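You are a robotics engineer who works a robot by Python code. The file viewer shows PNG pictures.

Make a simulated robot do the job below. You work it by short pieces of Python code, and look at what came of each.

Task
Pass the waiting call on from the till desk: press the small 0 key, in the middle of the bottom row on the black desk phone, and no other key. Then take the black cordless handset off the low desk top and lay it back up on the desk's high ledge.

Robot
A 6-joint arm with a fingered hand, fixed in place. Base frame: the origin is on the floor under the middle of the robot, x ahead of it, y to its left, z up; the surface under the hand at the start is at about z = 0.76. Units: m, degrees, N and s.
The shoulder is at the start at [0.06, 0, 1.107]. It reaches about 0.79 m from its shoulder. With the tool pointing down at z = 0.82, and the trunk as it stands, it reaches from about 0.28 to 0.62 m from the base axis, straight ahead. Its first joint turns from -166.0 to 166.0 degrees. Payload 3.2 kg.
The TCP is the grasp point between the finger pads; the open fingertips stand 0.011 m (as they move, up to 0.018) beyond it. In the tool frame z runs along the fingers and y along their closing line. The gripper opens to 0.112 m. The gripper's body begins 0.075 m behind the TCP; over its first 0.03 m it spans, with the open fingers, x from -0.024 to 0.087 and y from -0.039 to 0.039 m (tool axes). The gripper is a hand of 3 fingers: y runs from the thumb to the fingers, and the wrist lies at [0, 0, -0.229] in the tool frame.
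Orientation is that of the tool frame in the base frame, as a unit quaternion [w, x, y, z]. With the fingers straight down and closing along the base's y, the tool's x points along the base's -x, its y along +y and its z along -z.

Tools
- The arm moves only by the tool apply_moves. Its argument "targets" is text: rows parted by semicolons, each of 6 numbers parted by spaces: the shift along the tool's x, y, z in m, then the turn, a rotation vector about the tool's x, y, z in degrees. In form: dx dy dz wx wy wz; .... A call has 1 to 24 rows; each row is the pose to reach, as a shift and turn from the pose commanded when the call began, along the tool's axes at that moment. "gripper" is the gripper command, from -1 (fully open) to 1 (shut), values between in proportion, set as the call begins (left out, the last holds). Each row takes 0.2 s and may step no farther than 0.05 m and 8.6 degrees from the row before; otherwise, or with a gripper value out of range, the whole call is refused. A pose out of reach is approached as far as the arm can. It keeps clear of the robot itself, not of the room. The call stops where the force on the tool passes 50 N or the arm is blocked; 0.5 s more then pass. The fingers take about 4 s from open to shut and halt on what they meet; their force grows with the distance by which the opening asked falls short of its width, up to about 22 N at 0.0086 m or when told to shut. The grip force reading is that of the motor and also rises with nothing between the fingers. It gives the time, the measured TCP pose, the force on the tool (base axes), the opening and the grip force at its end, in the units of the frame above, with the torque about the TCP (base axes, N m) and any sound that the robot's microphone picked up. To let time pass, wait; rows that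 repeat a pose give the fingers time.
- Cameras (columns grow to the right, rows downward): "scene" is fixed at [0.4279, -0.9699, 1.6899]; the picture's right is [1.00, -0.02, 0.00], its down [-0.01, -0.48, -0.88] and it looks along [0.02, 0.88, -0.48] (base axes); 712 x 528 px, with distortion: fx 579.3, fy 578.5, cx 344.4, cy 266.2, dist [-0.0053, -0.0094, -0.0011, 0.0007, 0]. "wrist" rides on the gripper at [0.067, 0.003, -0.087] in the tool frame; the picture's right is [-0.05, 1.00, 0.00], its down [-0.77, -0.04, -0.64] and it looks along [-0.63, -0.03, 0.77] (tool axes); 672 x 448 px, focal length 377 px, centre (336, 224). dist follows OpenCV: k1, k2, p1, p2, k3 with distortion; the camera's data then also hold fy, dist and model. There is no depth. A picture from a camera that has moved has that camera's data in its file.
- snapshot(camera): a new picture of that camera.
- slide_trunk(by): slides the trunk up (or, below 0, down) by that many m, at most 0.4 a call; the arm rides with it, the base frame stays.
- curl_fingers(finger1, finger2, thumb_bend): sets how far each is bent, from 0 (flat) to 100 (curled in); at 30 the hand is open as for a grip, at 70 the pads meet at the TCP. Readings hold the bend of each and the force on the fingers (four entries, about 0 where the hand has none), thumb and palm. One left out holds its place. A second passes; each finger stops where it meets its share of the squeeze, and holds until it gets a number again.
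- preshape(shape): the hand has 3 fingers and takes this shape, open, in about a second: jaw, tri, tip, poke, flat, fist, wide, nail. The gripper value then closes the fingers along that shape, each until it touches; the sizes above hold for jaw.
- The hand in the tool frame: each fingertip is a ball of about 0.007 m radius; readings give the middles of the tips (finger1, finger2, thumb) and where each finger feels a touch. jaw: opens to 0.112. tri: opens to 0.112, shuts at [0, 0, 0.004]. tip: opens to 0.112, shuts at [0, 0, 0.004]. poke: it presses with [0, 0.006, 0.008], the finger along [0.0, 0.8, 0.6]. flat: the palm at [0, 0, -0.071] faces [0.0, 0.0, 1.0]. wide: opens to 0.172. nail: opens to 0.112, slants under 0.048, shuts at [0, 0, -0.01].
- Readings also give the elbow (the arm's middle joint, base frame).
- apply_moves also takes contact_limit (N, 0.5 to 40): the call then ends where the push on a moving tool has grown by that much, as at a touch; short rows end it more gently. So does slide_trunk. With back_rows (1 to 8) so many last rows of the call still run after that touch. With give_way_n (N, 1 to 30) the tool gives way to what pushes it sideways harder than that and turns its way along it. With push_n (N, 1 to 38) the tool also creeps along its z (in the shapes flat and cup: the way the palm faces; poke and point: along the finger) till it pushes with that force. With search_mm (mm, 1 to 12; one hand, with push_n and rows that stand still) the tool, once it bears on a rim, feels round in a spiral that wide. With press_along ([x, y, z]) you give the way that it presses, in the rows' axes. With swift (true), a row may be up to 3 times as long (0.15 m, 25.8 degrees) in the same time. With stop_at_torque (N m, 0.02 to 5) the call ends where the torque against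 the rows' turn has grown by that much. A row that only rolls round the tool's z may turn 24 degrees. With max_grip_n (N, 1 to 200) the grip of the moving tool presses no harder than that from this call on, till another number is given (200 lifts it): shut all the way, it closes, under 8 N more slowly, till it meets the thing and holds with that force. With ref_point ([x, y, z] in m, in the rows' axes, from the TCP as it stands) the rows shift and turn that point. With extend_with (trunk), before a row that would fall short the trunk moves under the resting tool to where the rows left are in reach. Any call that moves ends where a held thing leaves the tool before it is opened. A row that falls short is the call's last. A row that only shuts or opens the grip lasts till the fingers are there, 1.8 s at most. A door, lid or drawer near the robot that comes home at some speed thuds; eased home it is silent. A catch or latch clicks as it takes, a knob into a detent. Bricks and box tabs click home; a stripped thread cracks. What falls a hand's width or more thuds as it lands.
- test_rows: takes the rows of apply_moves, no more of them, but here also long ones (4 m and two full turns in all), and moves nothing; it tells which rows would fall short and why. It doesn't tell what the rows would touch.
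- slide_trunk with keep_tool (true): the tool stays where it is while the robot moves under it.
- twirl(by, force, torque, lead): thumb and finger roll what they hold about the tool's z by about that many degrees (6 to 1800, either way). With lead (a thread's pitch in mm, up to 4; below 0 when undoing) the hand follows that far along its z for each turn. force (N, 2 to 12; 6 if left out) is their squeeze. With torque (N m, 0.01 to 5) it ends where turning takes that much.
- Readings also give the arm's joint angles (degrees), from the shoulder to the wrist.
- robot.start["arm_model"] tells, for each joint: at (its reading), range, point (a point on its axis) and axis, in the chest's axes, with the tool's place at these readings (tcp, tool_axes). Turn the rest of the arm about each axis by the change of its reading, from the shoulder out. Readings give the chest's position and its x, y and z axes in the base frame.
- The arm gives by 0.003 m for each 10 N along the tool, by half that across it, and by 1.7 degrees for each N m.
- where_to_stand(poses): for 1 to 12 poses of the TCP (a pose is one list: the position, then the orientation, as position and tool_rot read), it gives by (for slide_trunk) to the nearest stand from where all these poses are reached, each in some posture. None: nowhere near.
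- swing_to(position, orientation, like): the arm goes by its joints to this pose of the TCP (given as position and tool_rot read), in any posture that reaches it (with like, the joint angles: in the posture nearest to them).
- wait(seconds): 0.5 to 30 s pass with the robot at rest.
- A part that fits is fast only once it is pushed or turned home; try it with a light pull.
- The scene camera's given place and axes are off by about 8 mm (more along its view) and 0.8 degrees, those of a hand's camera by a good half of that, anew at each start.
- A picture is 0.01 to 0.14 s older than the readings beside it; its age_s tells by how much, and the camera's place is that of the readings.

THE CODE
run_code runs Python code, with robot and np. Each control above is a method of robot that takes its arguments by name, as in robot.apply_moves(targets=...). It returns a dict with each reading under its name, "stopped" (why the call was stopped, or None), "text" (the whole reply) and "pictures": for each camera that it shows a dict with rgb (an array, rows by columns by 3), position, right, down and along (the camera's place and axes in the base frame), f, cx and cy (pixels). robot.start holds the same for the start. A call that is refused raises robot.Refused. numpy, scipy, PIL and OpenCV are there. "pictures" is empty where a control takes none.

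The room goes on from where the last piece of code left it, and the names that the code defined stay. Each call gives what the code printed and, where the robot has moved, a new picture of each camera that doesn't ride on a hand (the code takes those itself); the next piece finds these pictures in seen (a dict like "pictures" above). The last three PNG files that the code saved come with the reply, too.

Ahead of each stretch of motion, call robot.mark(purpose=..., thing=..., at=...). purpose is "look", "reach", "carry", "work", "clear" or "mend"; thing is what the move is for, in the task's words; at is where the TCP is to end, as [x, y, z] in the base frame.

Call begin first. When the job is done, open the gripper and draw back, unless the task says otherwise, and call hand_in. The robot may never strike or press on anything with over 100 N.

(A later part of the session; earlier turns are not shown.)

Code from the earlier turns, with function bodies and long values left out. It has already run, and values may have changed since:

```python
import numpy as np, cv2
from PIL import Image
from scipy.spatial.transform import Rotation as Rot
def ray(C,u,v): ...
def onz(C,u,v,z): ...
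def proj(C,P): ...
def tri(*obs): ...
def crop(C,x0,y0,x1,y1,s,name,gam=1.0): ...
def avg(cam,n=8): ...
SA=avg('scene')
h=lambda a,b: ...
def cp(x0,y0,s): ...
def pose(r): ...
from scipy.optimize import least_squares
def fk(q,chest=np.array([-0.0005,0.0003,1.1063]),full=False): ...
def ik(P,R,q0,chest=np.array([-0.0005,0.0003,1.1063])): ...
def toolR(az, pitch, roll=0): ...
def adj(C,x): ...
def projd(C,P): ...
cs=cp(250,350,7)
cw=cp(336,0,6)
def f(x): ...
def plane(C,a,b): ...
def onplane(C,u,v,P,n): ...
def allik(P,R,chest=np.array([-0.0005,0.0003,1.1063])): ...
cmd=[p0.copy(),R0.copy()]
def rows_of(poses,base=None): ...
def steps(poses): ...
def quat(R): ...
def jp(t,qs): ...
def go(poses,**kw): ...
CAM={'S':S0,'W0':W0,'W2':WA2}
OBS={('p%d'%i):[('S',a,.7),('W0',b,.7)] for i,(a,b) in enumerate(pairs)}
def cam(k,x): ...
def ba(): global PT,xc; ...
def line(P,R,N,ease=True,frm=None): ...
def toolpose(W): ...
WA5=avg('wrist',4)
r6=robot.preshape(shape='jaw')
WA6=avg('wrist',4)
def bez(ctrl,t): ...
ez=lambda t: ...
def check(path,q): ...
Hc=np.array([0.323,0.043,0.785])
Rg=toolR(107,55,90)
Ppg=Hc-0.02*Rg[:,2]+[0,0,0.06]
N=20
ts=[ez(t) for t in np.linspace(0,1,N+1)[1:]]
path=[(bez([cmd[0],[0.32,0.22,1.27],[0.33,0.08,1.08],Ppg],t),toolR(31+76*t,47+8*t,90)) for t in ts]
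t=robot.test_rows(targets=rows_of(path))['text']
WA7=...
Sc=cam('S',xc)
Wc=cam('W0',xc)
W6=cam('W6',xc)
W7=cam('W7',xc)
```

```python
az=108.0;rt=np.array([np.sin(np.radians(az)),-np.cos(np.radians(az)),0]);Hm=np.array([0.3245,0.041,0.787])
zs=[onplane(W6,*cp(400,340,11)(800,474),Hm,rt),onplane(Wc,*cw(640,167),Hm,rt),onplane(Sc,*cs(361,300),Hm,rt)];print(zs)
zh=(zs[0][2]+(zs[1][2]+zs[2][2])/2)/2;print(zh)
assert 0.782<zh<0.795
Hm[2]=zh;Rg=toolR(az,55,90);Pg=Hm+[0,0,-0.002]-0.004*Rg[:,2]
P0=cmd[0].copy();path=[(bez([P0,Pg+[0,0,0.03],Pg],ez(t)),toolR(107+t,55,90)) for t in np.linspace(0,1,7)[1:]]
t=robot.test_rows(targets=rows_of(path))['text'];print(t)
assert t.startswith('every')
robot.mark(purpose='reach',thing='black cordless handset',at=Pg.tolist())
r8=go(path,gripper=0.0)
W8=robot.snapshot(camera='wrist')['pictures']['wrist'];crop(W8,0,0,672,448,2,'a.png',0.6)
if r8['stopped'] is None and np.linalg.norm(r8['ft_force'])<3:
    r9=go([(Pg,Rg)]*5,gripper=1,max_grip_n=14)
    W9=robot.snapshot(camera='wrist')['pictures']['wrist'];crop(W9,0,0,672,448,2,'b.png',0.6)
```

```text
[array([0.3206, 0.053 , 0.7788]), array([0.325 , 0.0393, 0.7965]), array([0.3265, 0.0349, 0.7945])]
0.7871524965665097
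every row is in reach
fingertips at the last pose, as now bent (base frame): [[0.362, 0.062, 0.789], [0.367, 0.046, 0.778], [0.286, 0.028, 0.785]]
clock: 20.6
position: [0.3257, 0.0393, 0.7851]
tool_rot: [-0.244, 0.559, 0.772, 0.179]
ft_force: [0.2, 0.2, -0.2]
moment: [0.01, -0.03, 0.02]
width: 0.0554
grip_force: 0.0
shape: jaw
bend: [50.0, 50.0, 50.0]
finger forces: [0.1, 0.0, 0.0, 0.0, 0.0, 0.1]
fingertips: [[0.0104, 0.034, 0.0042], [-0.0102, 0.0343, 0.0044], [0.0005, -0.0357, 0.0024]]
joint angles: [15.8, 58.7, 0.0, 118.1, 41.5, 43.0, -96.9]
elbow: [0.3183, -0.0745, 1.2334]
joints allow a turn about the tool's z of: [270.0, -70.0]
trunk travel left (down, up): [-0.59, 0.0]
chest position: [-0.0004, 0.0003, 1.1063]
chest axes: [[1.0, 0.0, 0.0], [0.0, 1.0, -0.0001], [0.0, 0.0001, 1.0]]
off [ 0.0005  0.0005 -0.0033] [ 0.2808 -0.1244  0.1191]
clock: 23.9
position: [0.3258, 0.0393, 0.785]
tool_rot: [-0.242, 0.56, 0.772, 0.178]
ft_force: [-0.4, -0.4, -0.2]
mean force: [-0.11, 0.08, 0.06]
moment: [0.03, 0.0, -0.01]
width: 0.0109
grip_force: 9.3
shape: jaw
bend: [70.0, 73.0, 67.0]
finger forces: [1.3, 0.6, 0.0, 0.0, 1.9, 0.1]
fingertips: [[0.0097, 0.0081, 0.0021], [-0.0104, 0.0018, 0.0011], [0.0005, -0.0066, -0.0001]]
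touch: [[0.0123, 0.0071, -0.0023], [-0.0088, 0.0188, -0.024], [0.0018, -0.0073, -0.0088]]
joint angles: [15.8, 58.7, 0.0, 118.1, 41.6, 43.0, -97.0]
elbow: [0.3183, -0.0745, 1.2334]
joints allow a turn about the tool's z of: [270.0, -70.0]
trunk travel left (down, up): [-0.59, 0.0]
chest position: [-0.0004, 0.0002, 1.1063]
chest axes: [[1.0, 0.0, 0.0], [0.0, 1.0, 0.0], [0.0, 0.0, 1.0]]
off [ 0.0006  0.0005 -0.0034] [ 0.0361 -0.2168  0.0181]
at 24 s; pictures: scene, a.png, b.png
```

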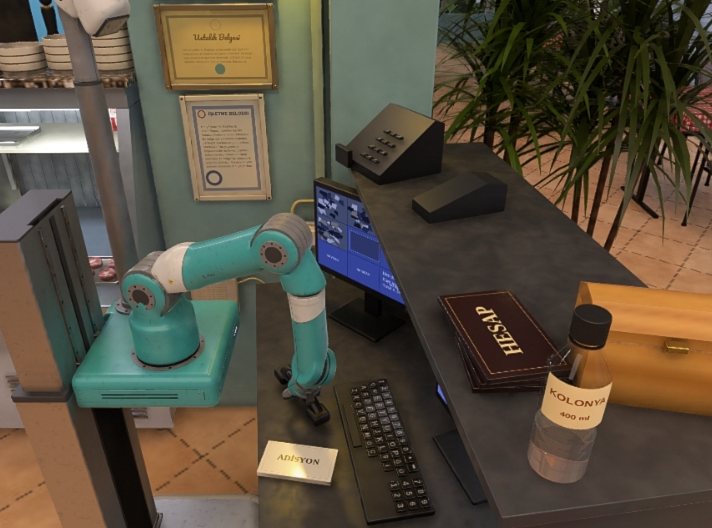

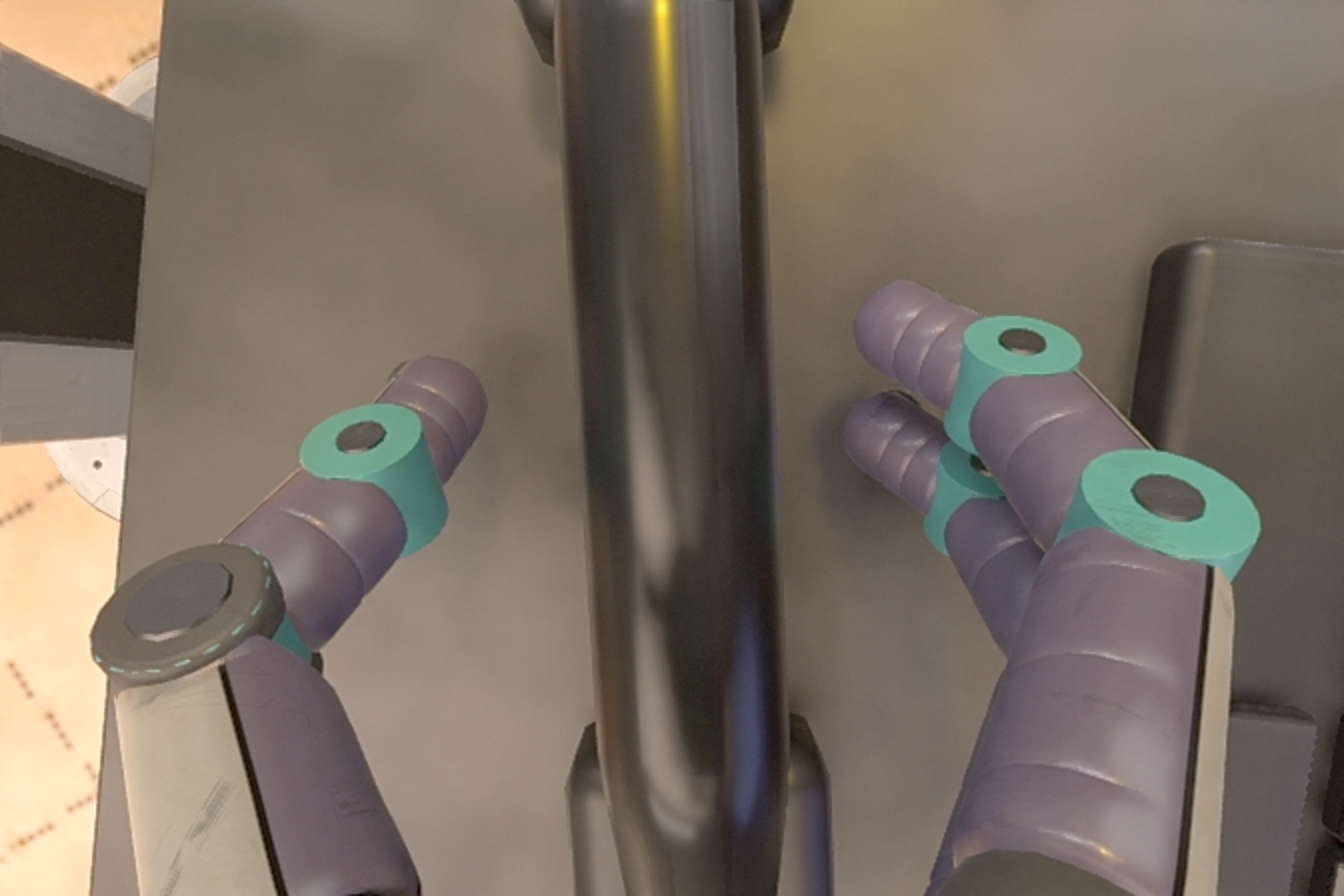

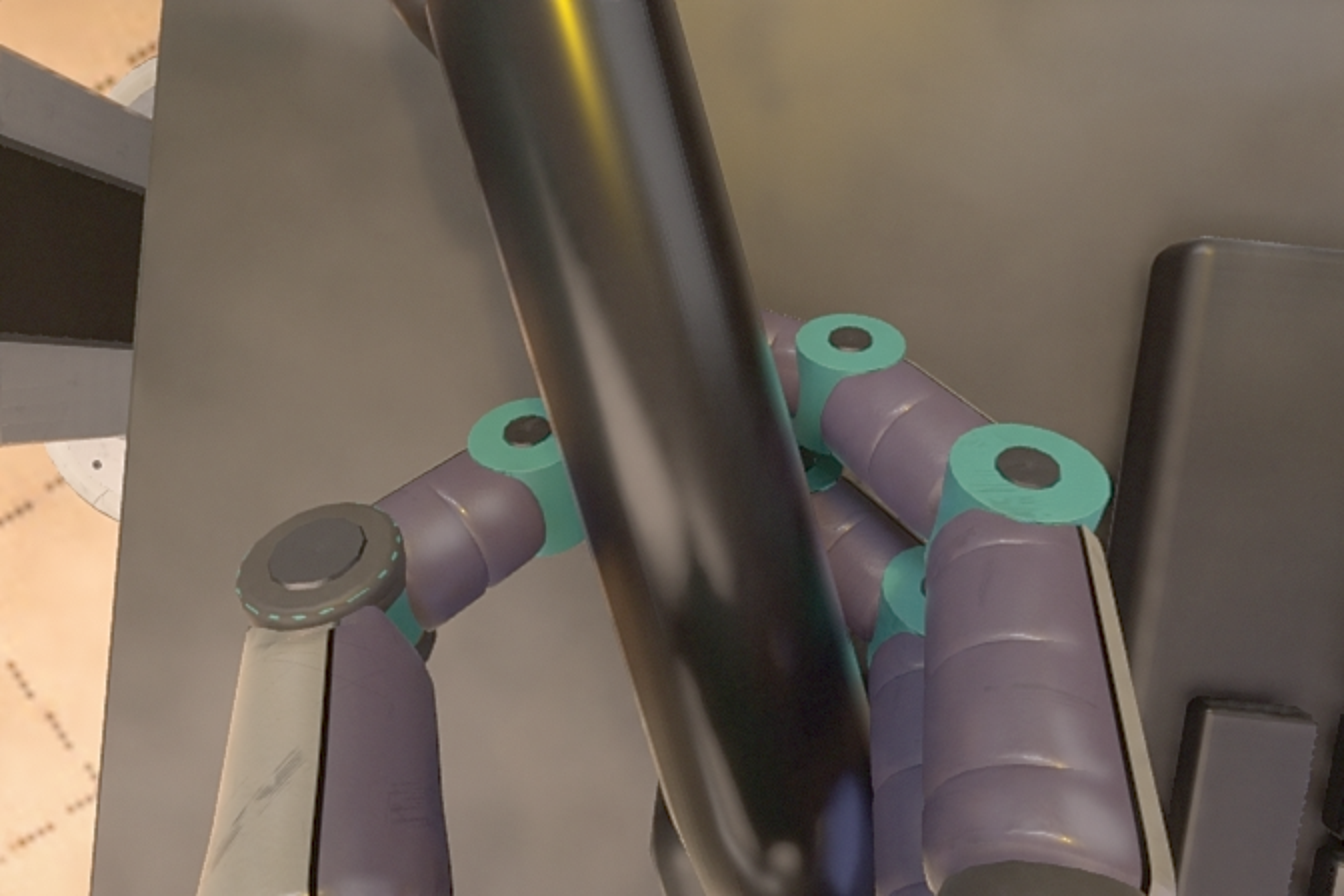

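```python
def cyl(C,L,Rr):
    o,n1=plane(C,*L);_,n2=plane(C,*Rr)
    ax=np.cross(n1,n2);ax/=np.linalg.norm(ax)
    mid=ray(C,*(np.mean(L+Rr,0)))[1]
    n1*=np.sign(n1@mid);n2*=np.sign(n2@mid)
    b=n1+n2;b/=np.linalg.norm(b)
    return o,b/(b@n1),ax*np.sign(ax[1])   # axis point = o + r*b
def edges(W,vs,guess):
    g=cv2.GaussianBlur(W['rgb'].astype(np.float32),(0,0),.8);out=[]
    for v,u in zip(vs,guess):
        u=int(round(u));v=int(round(v));d=np.abs(g[v,u-3:u+5]-g[v,u-4:u+4]).sum(1);k=d.argmax();out.append((u-4+k+.5,v))
    return out
C8=adj(W8,xc[6:12]);C9=adj(W9,xc[6:12])
c7=cyl(W7,[h(620,180),h(648,560)],[h(740,180),h(763,560)])
c8=cyl(C8,[h(558,100),h(593,660)],[h(764,100),h(787,660)])
c9=cyl(C9,[h(455,100),h(640,720)],[h(705,100),h(855,660)])
for r_ in (0.013,0.014,0.015):
    for o,b,ax in (c7,c8,c9):
        P=o+r_*b;P=P+ax*((Hm-P)@ax);print(r_,P,np.degrees(np.arctan2(ax[1],ax[0])),np.degrees(np.arcsin(ax[2])))
SA9=avg('scene');WA9=avg('wrist');crop(SA9,255,345,365,455,9,'a.png',0.55);crop(WA9,0,0,672,448,2,'b.png',0.55);crop(SA,255,345,365,455,9,'c.png',0.55)
print(toolpose(W8)[0],toolpose(WA9)[0])
```

```text
0.013 [0.3247 0.0409 0.8029] 108.478825797554 0.6330892101048845
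0.013 [0.3264 0.0416 0.7979] 108.64002687723902 0.3425336394966062
0.013 [0.3253 0.0408 0.8116] 121.36077793524187 1.3658595414708121
0.014 [0.3247 0.041  0.7899] 108.478825797554 0.6330892101048845
0.014 [0.3263 0.0416 0.7903] 108.64002687723902 0.3425336394966062
0.014 [0.325  0.0408 0.805 ] 121.36077793524187 1.3658595414708121
0.015 [0.3247 0.0412 0.777 ] 108.478825797554 0.6330892101048845
0.015 [0.3262 0.0416 0.7826] 108.64002687723902 0.3425336394966062
0.015 [0.3248 0.0409 0.7984] 121.36077793524187 1.3658595414708121
[0.3265 0.0375 0.7854] [0.3265 0.0375 0.7854]
at 24 s; pictures: a.png, b.png, c.png
```

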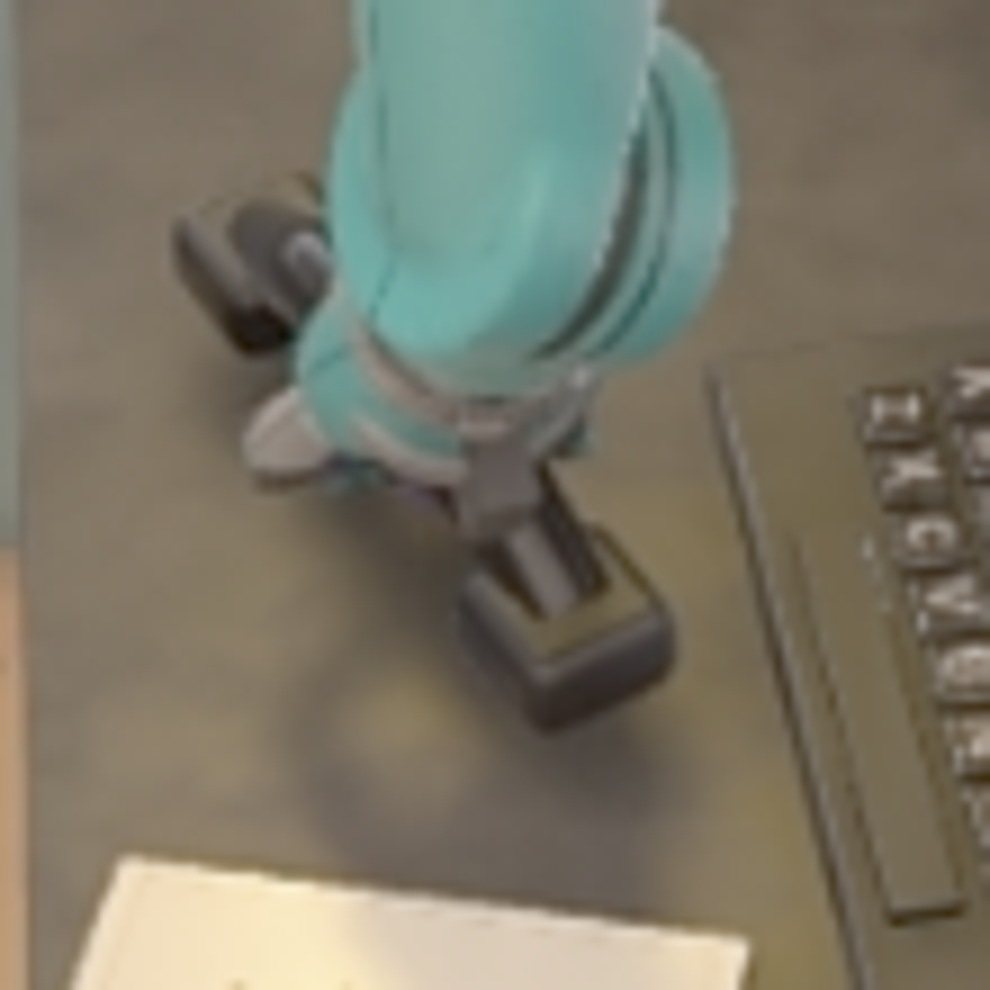

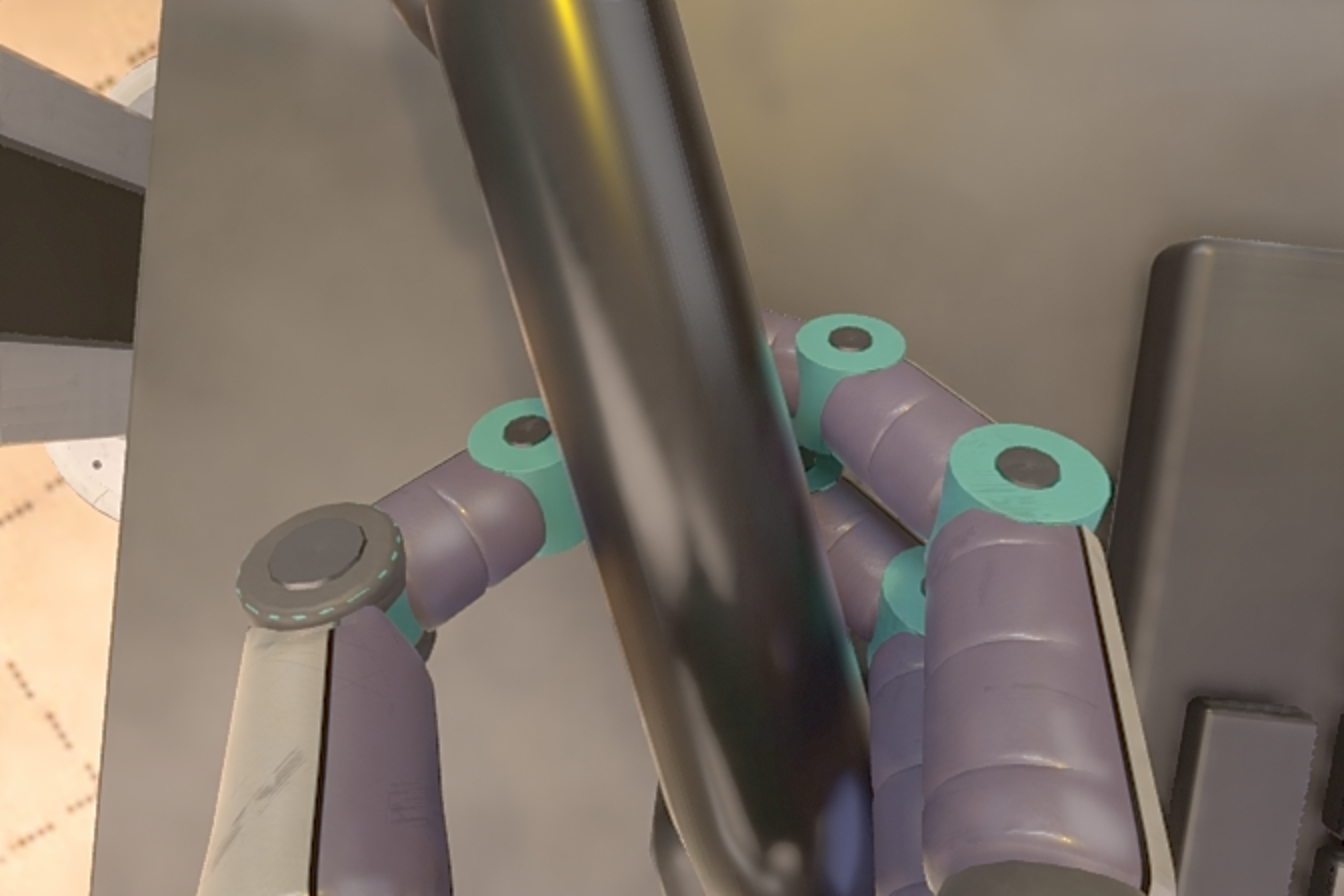

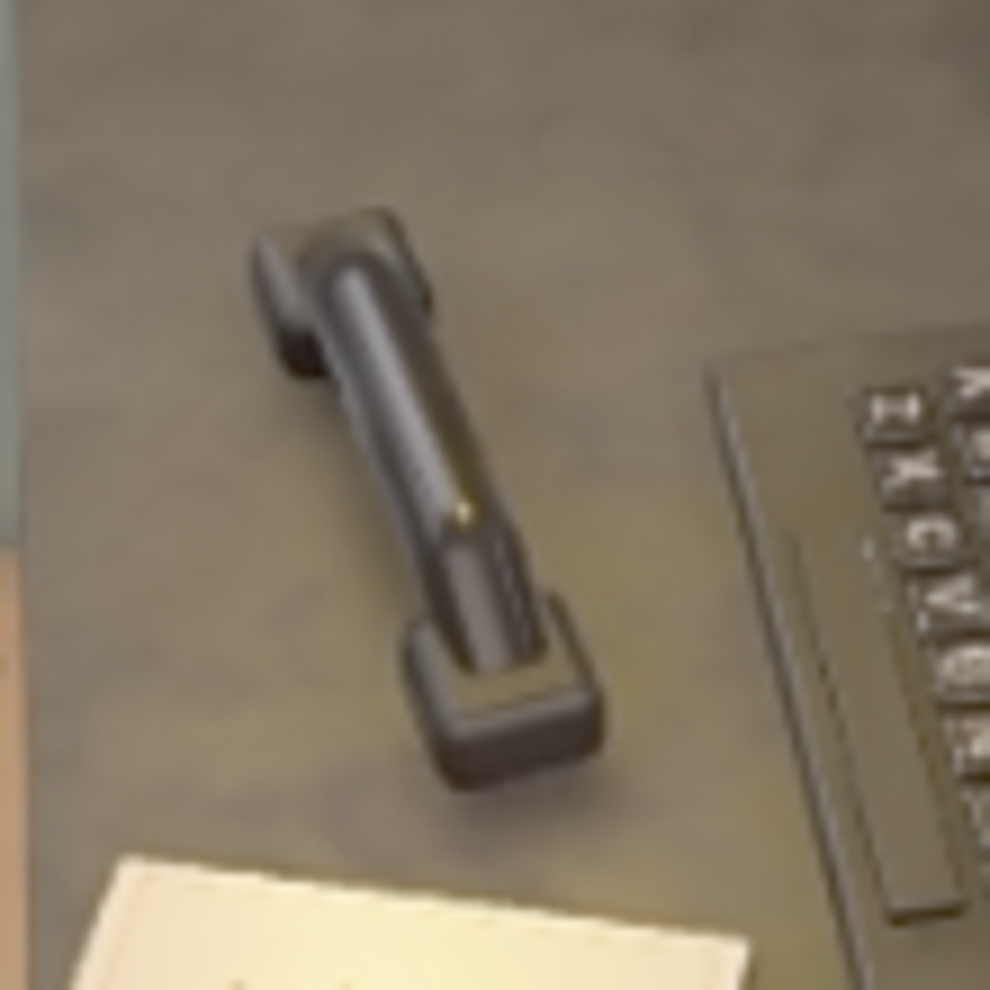

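```python
def gripR(az,tilt,pitch=90):
    ax=np.array([np.cos(np.radians(az)),np.sin(np.radians(az)),0])
    return Rot.from_rotvec(-ax*np.radians(tilt)).as_matrix()@toolR(az,pitch,90)
for az_,tl,P in [(120,20,[.325,.041,.792]),(115,22,[.325,.041,.792]),(110,22,[.37,.02,1.0]),(105,22,[.39,.0,1.25]),(98,22,[.565,-.03,1.24]),(98,22,[.57,-.03,1.212])]:
    R=gripR(az_,tl);print(az_,tl,P,R[:,2],[q.round(0) for q in allik(np.array(P),R)])
print(robot.test_rows(targets=rows_of(line(np.array([.325,.041,.795]),gripR(118,22),8)))['text'])
robot.mark(purpose='mend',thing='black cordless handset',at=Pg.tolist())
r10=go([(Pg,Rg)],gripper=-0.1)
WA10=avg('wrist',4);crop(WA10,0,0,672,448,2,'b.png',0.55)
```

```text
120 20 [0.325, 0.041, 0.792] [ 0.2962  0.171  -0.9397] []
115 22 [0.325, 0.041, 0.792] [ 0.3395  0.1583 -0.9272] []
110 22 [0.37, 0.02, 1.0] [ 0.352   0.1281 -0.9272] [array([  2.,   2.,   0., 141.,  22.,  21., -52.])]
105 22 [0.39, 0.0, 1.25] [ 0.3618  0.097  -0.9272] [array([  5.,  -8.,   0.,  93., -18.,  89., -47.])]
98 22 [0.565, -0.03, 1.24] [ 0.371   0.0521 -0.9272] [array([   6.,   32.,    0.,   41., -142., -104., -160.]), array([  6.,  32.,   0.,  41., -28., 104., -46.])]
98 22 [0.57, -0.03, 1.212] [ 0.371   0.0521 -0.9272] [array([   6.,   30.,    0.,   51., -147.,  -94., -166.]), array([  6.,  30.,   0.,  51., -23.,  94., -42.])]
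would fall short: row 6, 7, 8 (row 6: joint 6 at its end (1 is at the shoulder); short by 0.001 m and 6.0 degrees; the last pose is in reach with the trunk moved by -0.25 m; with extend_with the robot looks for a place from which the rows are in reach)
fingertips at the last pose, as now bent (base frame): [[0.328, 0.054, 0.795], [0.333, 0.033, 0.794], [0.32, 0.038, 0.791]]
clock: 25.3
position: [0.3258, 0.0392, 0.7854]
tool_rot: [-0.242, 0.56, 0.772, 0.178]
ft_force: [-1.0, 0.2, 0.1]
mean force: [-0.1, -0.11, -0.77]
moment: [0.0, 0.01, -0.06]
width: 0.0636
grip_force: 0.1
shape: jaw
bend: [47.0, 48.0, 47.0]
finger forces: [0.1, 0.0, 0.0, 0.1, 0.0, 0.0]
fingertips: [[0.0109, 0.0389, 0.0041], [-0.0103, 0.0369, 0.0041], [-0.0002, -0.0408, 0.0028]]
joint angles: [15.8, 58.7, 0.0, 118.1, 41.6, 43.0, -97.0]
elbow: [0.3183, -0.0745, 1.2334]
joints allow a turn about the tool's z of: [270.0, -70.0]
trunk travel left (down, up): [-0.59, 0.0]
chest position: [-0.0004, 0.0002, 1.1063]
chest axes: [[1.0, 0.0, 0.0], [0.0, 1.0, 0.0], [0.0, 0.0, 1.0]]
off [ 0.0006  0.0004 -0.003 ] [ 0.0361 -0.2168  0.0181]
at 25 s; pictures: scene, b.png
```

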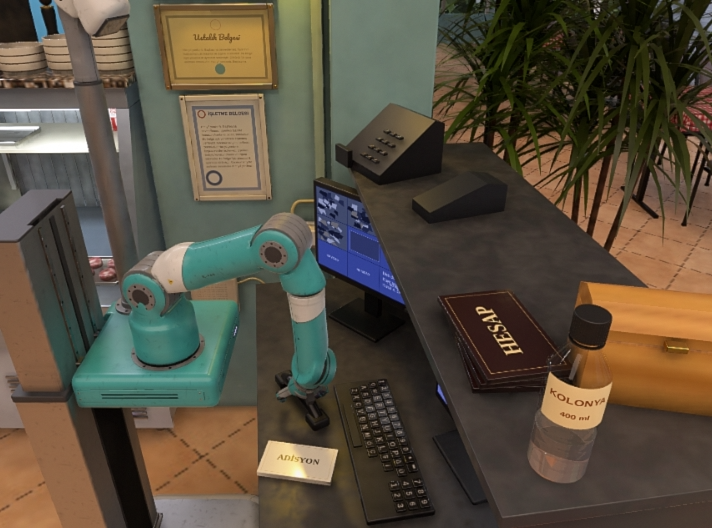

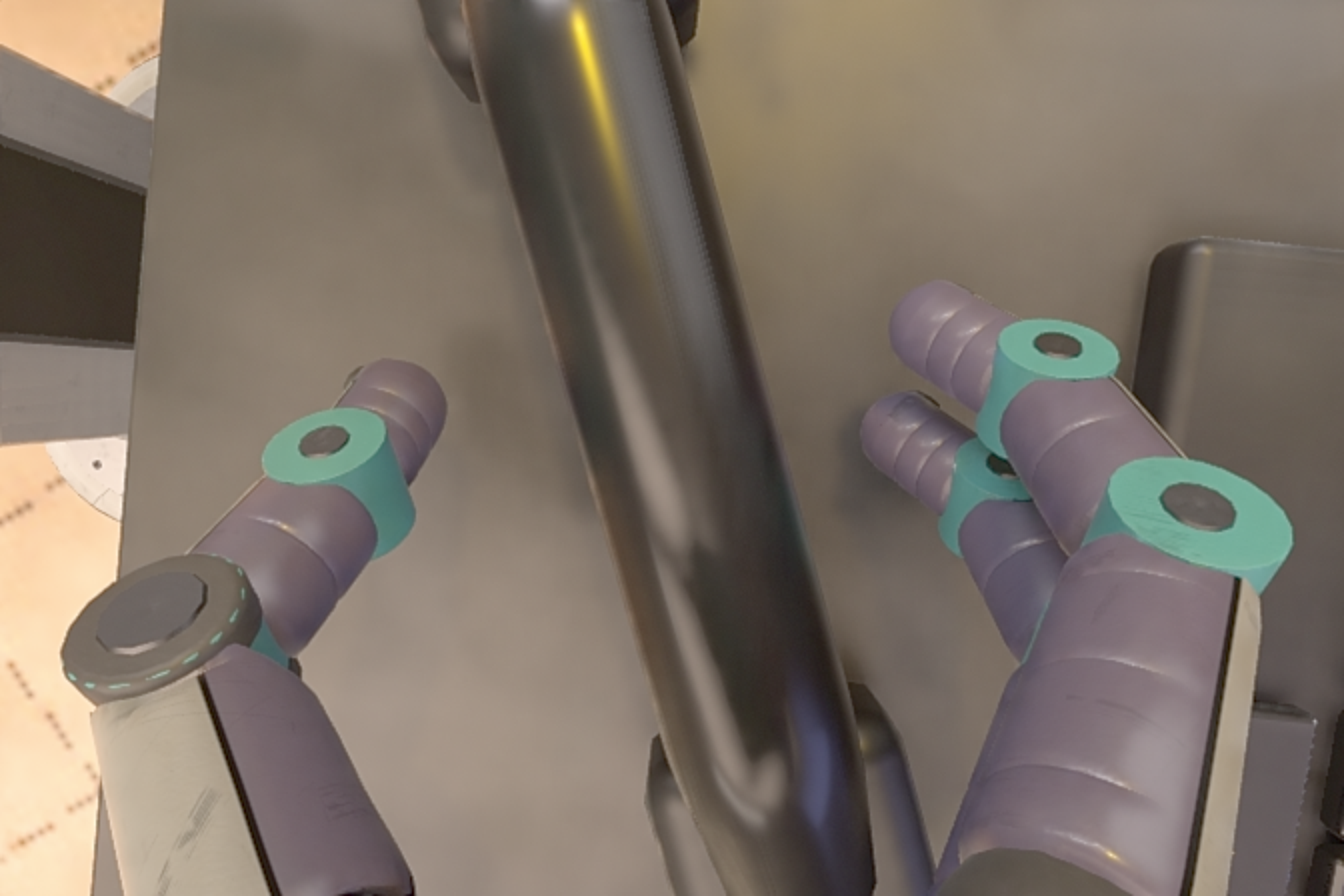

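```python
C10=adj(WA10,xc[6:12]);o,b,ax=cyl(C10,[h(488,120),h(645,670)],[h(701,120),h(838,670)])
H=o+0.014*b;azh=np.degrees(np.arctan2(ax[1],ax[0]))
e1=onz(C10,*h(580,75),0.763);e2=onz(C10,*h(755,709),0.763);m=(e1+e2)/2;H=H+ax*((m-H)@ax);print(H,azh,ax,e1,e2)
p10,R10=toolpose(WA10);print(p10,cmd[0]-p10)
for pit,tl in [(70,18),(74,19),(76,20),(78,20),(80,20)]:
    R=gripR(azh,tl,pit);q,e=ik(H-0.003*R[:,2],R,r10['joint angles']);print(pit,tl,'grasp',q.round(0),round(e,1),'wrist',H-0.232*R[:,2])
    zaz=np.degrees(np.arctan2(R[1,2],R[0,2]));az2=azh-zaz+0
    for P in ([0.59,-0.03,1.235],[0.6,-0.03,1.213]):
        q2,e=ik(np.array(P),gripR(az2,tl,pit),[5,35,0,45,-20,90,0]);print('    place',round(az2),q2.round(0),round(e,1))
```

```text
[0.3272 0.0374 0.7886] 120.48670917520855 [-0.5064  0.8601  0.0619] [0.2956 0.0885 0.763 ] [ 0.3559 -0.0117  0.763 ]
[0.3265 0.0374 0.7857] [-0.0013  0.0014  0.0027]
70 18 grasp [  15.   53.    0.  134.   91.   31. -157.] 0.0 wrist [ 0.3094 -0.0652  0.996 ]
    place 40 [  4.  32.   0.  43. -26.  94.  14.] 0.0
    place 40 [  4.  33.   0.  47. -24.  88.  17.] 0.0
74 19 grasp [  13.   52.    0.  138.  106.   31. -170.] 0.0 wrist [ 0.297  -0.0546  0.9995]
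    place 49 [  4.  35.   0.  36. -30. 101.   4.] 0.0
    place 49 [  4.  36.   0.  41. -27.  94.   6.] 0.0
76 20 grasp [  12.   51.    0.  138.  109.   31. -172.] 4.8 wrist [ 0.2893 -0.0501  1.0002]
    place 54 [  4.  36.   0.  34. -30. 103.  -2.] 0.0
    place 54 [  4.  36.   0.  39. -27.  96.   1.] 0.0
78 20 grasp [  11.   51.    0.  138.  111.   30. -172.] 8.7 wrist [ 0.2848 -0.0436  1.0019]
    place 58 [  4.  39.   0.  29. -33. 108.  -9.] 0.0
    place 58 [  4.  38.   0.  35. -29. 100.  -5.] 0.0
80 20 grasp [  10.   50.    0.  139.  114.   29. -172.] 12.7 wrist [ 0.2803 -0.037   1.0033]
    place 63 [  4.  43.   0.  21. -37. 115. -16.] 0.0
    place 63 [  4.  41.   0.  31. -31. 104. -11.] 0.0
at 25 s; pictures: none, as the robot has not moved
```

```python
def fitedge(W,a,b,w=4):
    g=cv2.GaussianBlur((W['rgb'].astype(np.float32)/255)**.55,(0,0),.7);pts=[]
    for v in range(int(a[1]),int(b[1]),2):
        u=int(round(a[0]+(b[0]-a[0])*(v-a[1])/(b[1]-a[1])));d=np.abs(np.diff(g[v,u-w:u+w+1],axis=0)).sum(1);pts.append((u-w+d.argmax()+.5,v))
    pts=np.array(pts);s=least_squares(lambda p:p[0]+p[1]*pts[:,1]-pts[:,0],np.polyfit(pts[:,1],pts[:,0],1)[::-1],loss='soft_l1',f_scale=.4).x
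    return [(s[0]+s[1]*v,v) for v in (a[1],b[1])]
L=fitedge(WA10,h(488,120),h(630,620));Rr=fitedge(WA10,h(701,120),h(828,620));o,b,ax=cyl(C10,L,Rr);H=o+0.014*b;H=H+ax*((m-H)@ax);azh=np.degrees(np.arctan2(ax[1],ax[0]));print(L,Rr,H,ax,azh)
H[2]=0.790
Rg2=gripR(azh,16,71);Pg2=H-0.003*Rg2[:,2]+(cmd[0]-p10)
path=line(Pg2,Rg2,6);print(steps(path).max(0))
t=robot.test_rows(targets=rows_of(path))['text'];print(t)
assert t.startswith('every') and abs(ax[2])<0.04
robot.mark(purpose='mend',thing='black cordless handset',at=Pg2.tolist())
r11=go(path,gripper=0.1)
WA11=avg('wrist',4);crop(WA11,0,0,672,448,2,'b.png',0.55)
```

```text
[(np.float64(245.49804735108344), 59.75), (np.float64(316.22273719575446), 309.75)] [(np.float64(348.288944445876), 59.75), (np.float64(410.3600717565014), 309.75)] [0.3269 0.0375 0.7849] [-0.505  0.861  0.06 ] 120.39300947059401
[0.0015 5.017 ]
every row is in reach
fingertips at the last pose, as now bent (base frame): [[0.353, 0.066, 0.804], [0.363, 0.05, 0.798], [0.292, 0.019, 0.78]]
Traceback (most recent call last):
  File "code25", line 12, in <module>
    assert t.startswith('every') and abs(ax[2])<0.04
           ^^^^^^^^^^^^^^^^^^^^^^^^^^^^^^^^^^^^^^^^^
AssertionError
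at 25 s; pictures: scene
```

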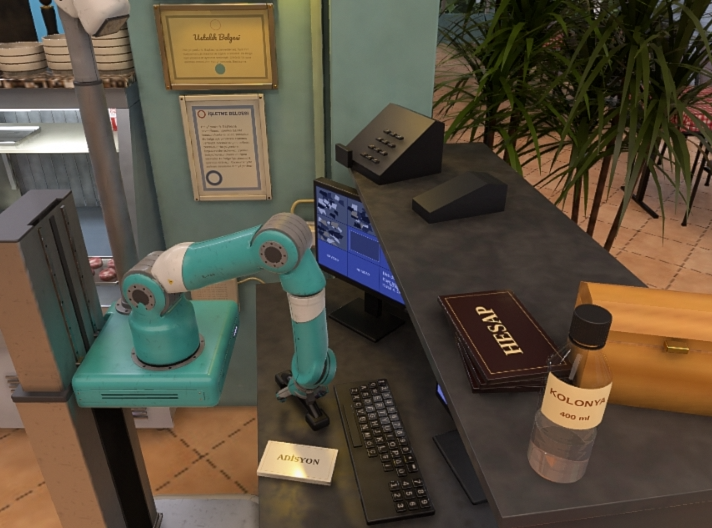

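```python
tiles=[]
for W,pts in [(WA10,[(488,120),(701,120),(560,370),(764,370),(630,620),(828,620)]),(W8,[(558,100),(764,100),(580,370),(775,370),(592,620),(784,620)]),(WA7,[(620,180),(740,180),(634,360),(751,360),(647,540),(762,540)])]:
    row=[]
    for a,b in pts:
        u,v=a//2,b//2;t_=(255*(W['rgb'][v-10:v+10,u-10:u+10]/255.)**.5).astype(np.uint8);t_=cv2.resize(t_,(240,240),interpolation=cv2.INTER_CUBIC);cv2.circle(t_,(120+6*(a%2),120),2,(255,0,0),-1);row.append(t_)
    tiles.append(np.hstack(row))
Image.fromarray(np.vstack(tiles)).save('a.png')
SA10=avg('scene');crop(SA10,255,345,365,455,9,'b.png',0.55)
```

```text
at 25 s; pictures: a.png, b.png
```

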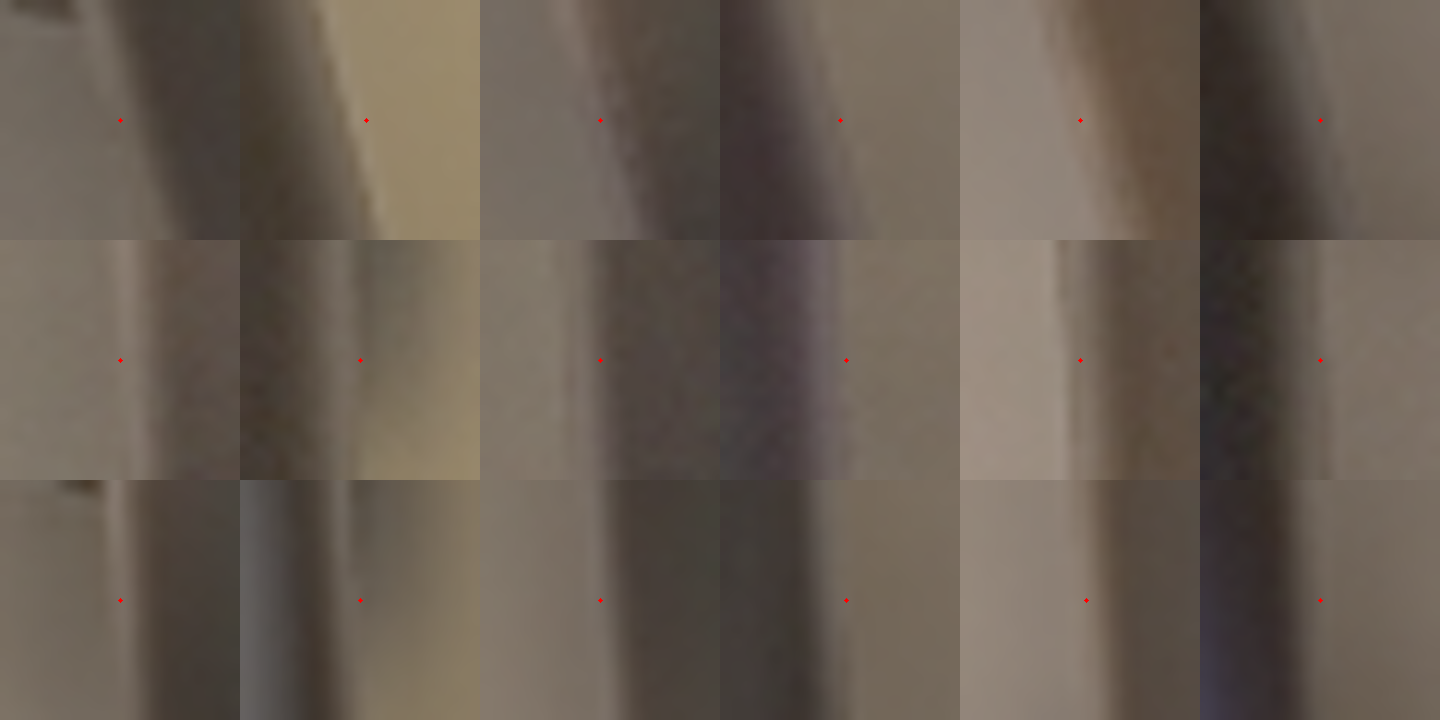

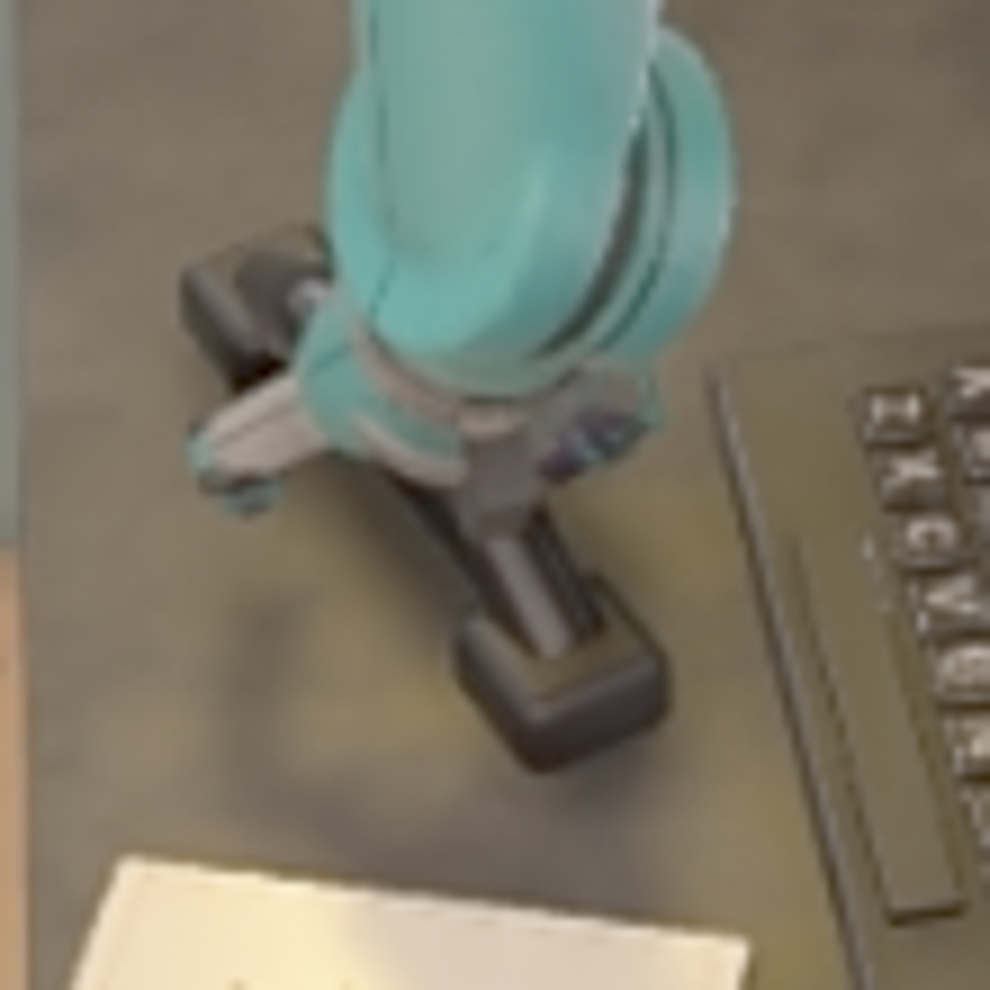

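```python
H[2]=0.7915
Pg2=H-0.003*Rg2[:,2]+(cmd[0]-p10)
path=line(Pg2,Rg2,6)
robot.mark(purpose='mend',thing='black cordless handset',at=Pg2.tolist())
r11=go(path,gripper=0.1)
WA11=avg('wrist',4);crop(WA11,0,0,672,448,2,'b.png',0.55)
p11,R11=toolpose(WA11);print(p11,'handle centre in tool',R11.T@(H-p11))
C11=adj(WA11,xc[6:12]);print(2*projd(C11,H))
```

```text
clock: 27.0
position: [0.3259, 0.0373, 0.7956]
tool_rot: [-0.075, 0.465, 0.859, 0.199]
ft_force: [-0.1, 0.2, 0.2]
moment: [-0.01, 0.01, 0.0]
width: 0.0503
grip_force: 0.0
shape: jaw
bend: [52.0, 52.0, 52.0]
finger forces: [0.1, 0.0, 0.0, 0.1, 0.1, 0.0]
fingertips: [[0.0104, 0.0316, 0.0042], [-0.0105, 0.0324, 0.0039], [-0.0002, -0.0331, 0.0029]]
joint angles: [12.6, 51.0, 0.0, 134.5, 89.7, 28.7, -151.2]
elbow: [0.3055, -0.0558, 1.2658]
joints allow a turn about the tool's z of: [320.0, -20.0]
trunk travel left (down, up): [-0.59, 0.0]
chest position: [-0.0004, 0.0003, 1.1063]
chest axes: [[1.0, 0.0, 0.0], [0.0, 1.0, -0.0001], [0.0, 0.0001, 1.0]]
off [ 0.0006 -0.0003 -0.0014] [-0.0551  0.1973  0.0976]
[0.327  0.0376 0.7961] handle centre in tool [-0.0015 -0.0015  0.0041]
[660.0718 402.7823]
at 27 s; pictures: scene, b.png
```

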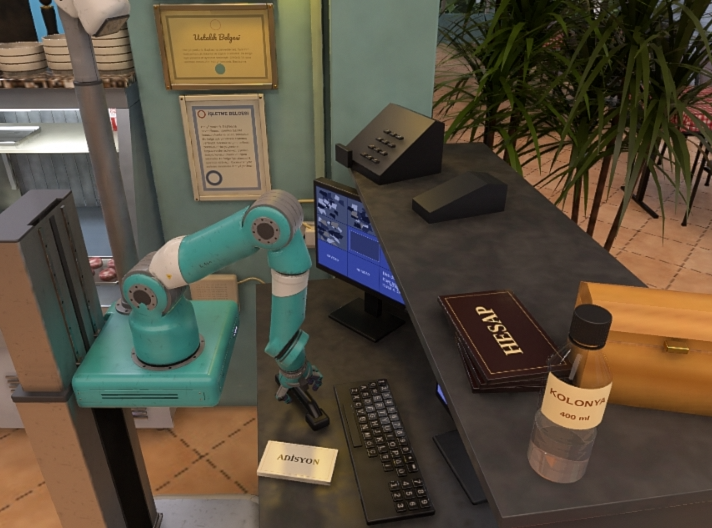

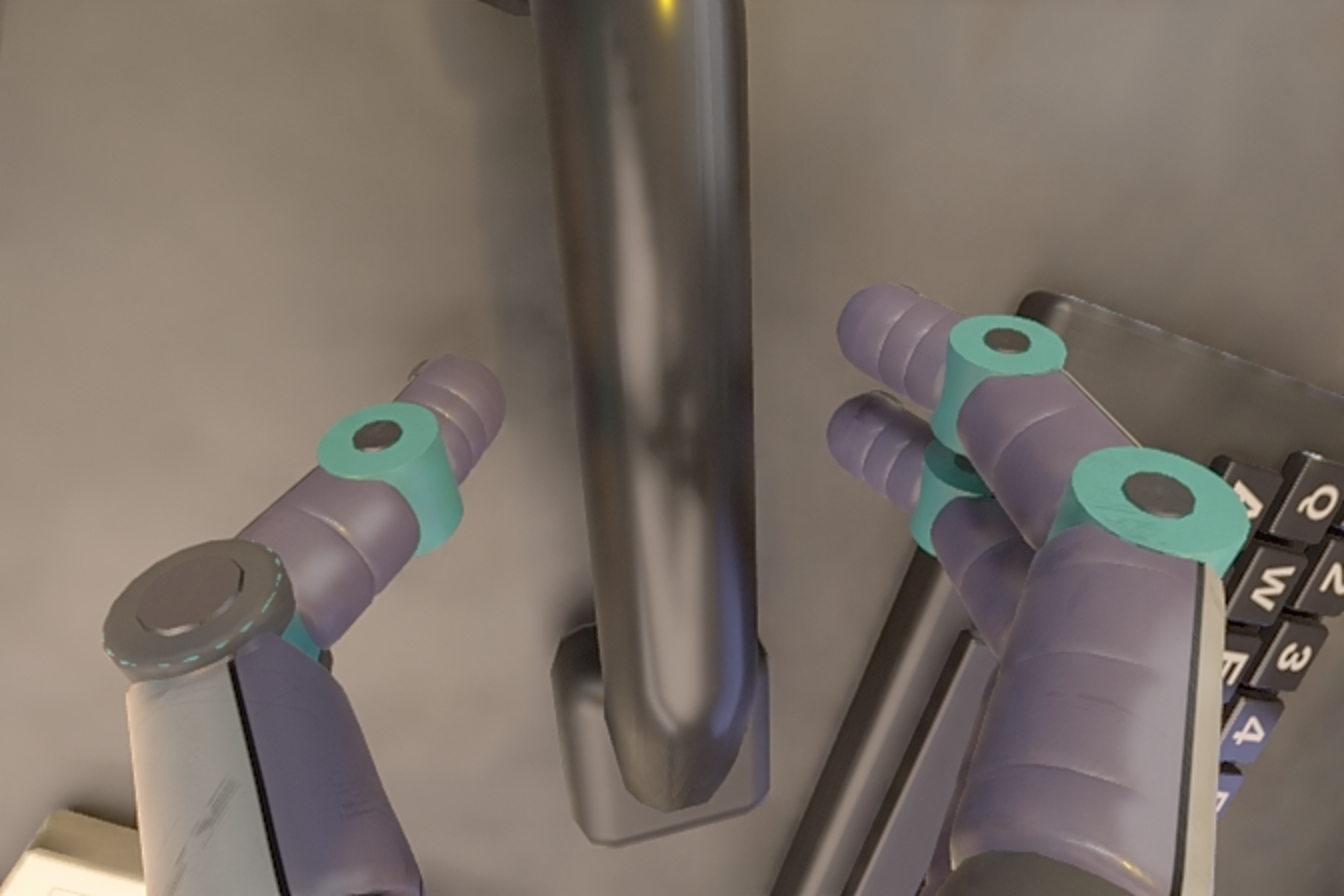

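```python
r12=go([(Pg2,Rg2)]*3,gripper=1,max_grip_n=14)
WA12=avg('wrist',4);crop(WA12,0,0,672,448,2,'b.png',0.55)
```

```text
clock: 28.9
position: [0.326, 0.0369, 0.7953]
tool_rot: [-0.077, 0.466, 0.859, 0.2]
ft_force: [0.4, -0.3, 0.2]
mean force: [-0.11, 0.09, 0.07]
moment: [-0.01, 0.01, 0.01]
width: 0.024
grip_force: 14.2
shape: jaw
bend: [62.0, 62.0, 62.0]
finger forces: [6.1, 6.2, 0.0, 0.0, 12.7, 0.0]
fingertips: [[0.0104, 0.0185, 0.0034], [-0.0103, 0.018, 0.0042], [0.0, -0.0193, 0.0031]]
touch: [[0.0089, 0.0141, 0.0047], [-0.0103, 0.0139, 0.0031], [0.0004, -0.014, 0.0036]]
joint angles: [12.7, 51.0, 0.0, 134.4, 89.5, 28.7, -151.0]
elbow: [0.3055, -0.0558, 1.2658]
joints allow a turn about the tool's z of: [320.0, -20.0]
trunk travel left (down, up): [-0.59, 0.0]
chest position: [-0.0004, 0.0003, 1.1063]
chest axes: [[1.0, 0.0, 0.0], [0.0, 1.0, 0.0], [0.0, 0.0, 1.0]]
off [ 0.0007 -0.0007 -0.0017] [0.1415 0.3635 0.0366]
at 29 s; pictures: scene, b.png
```

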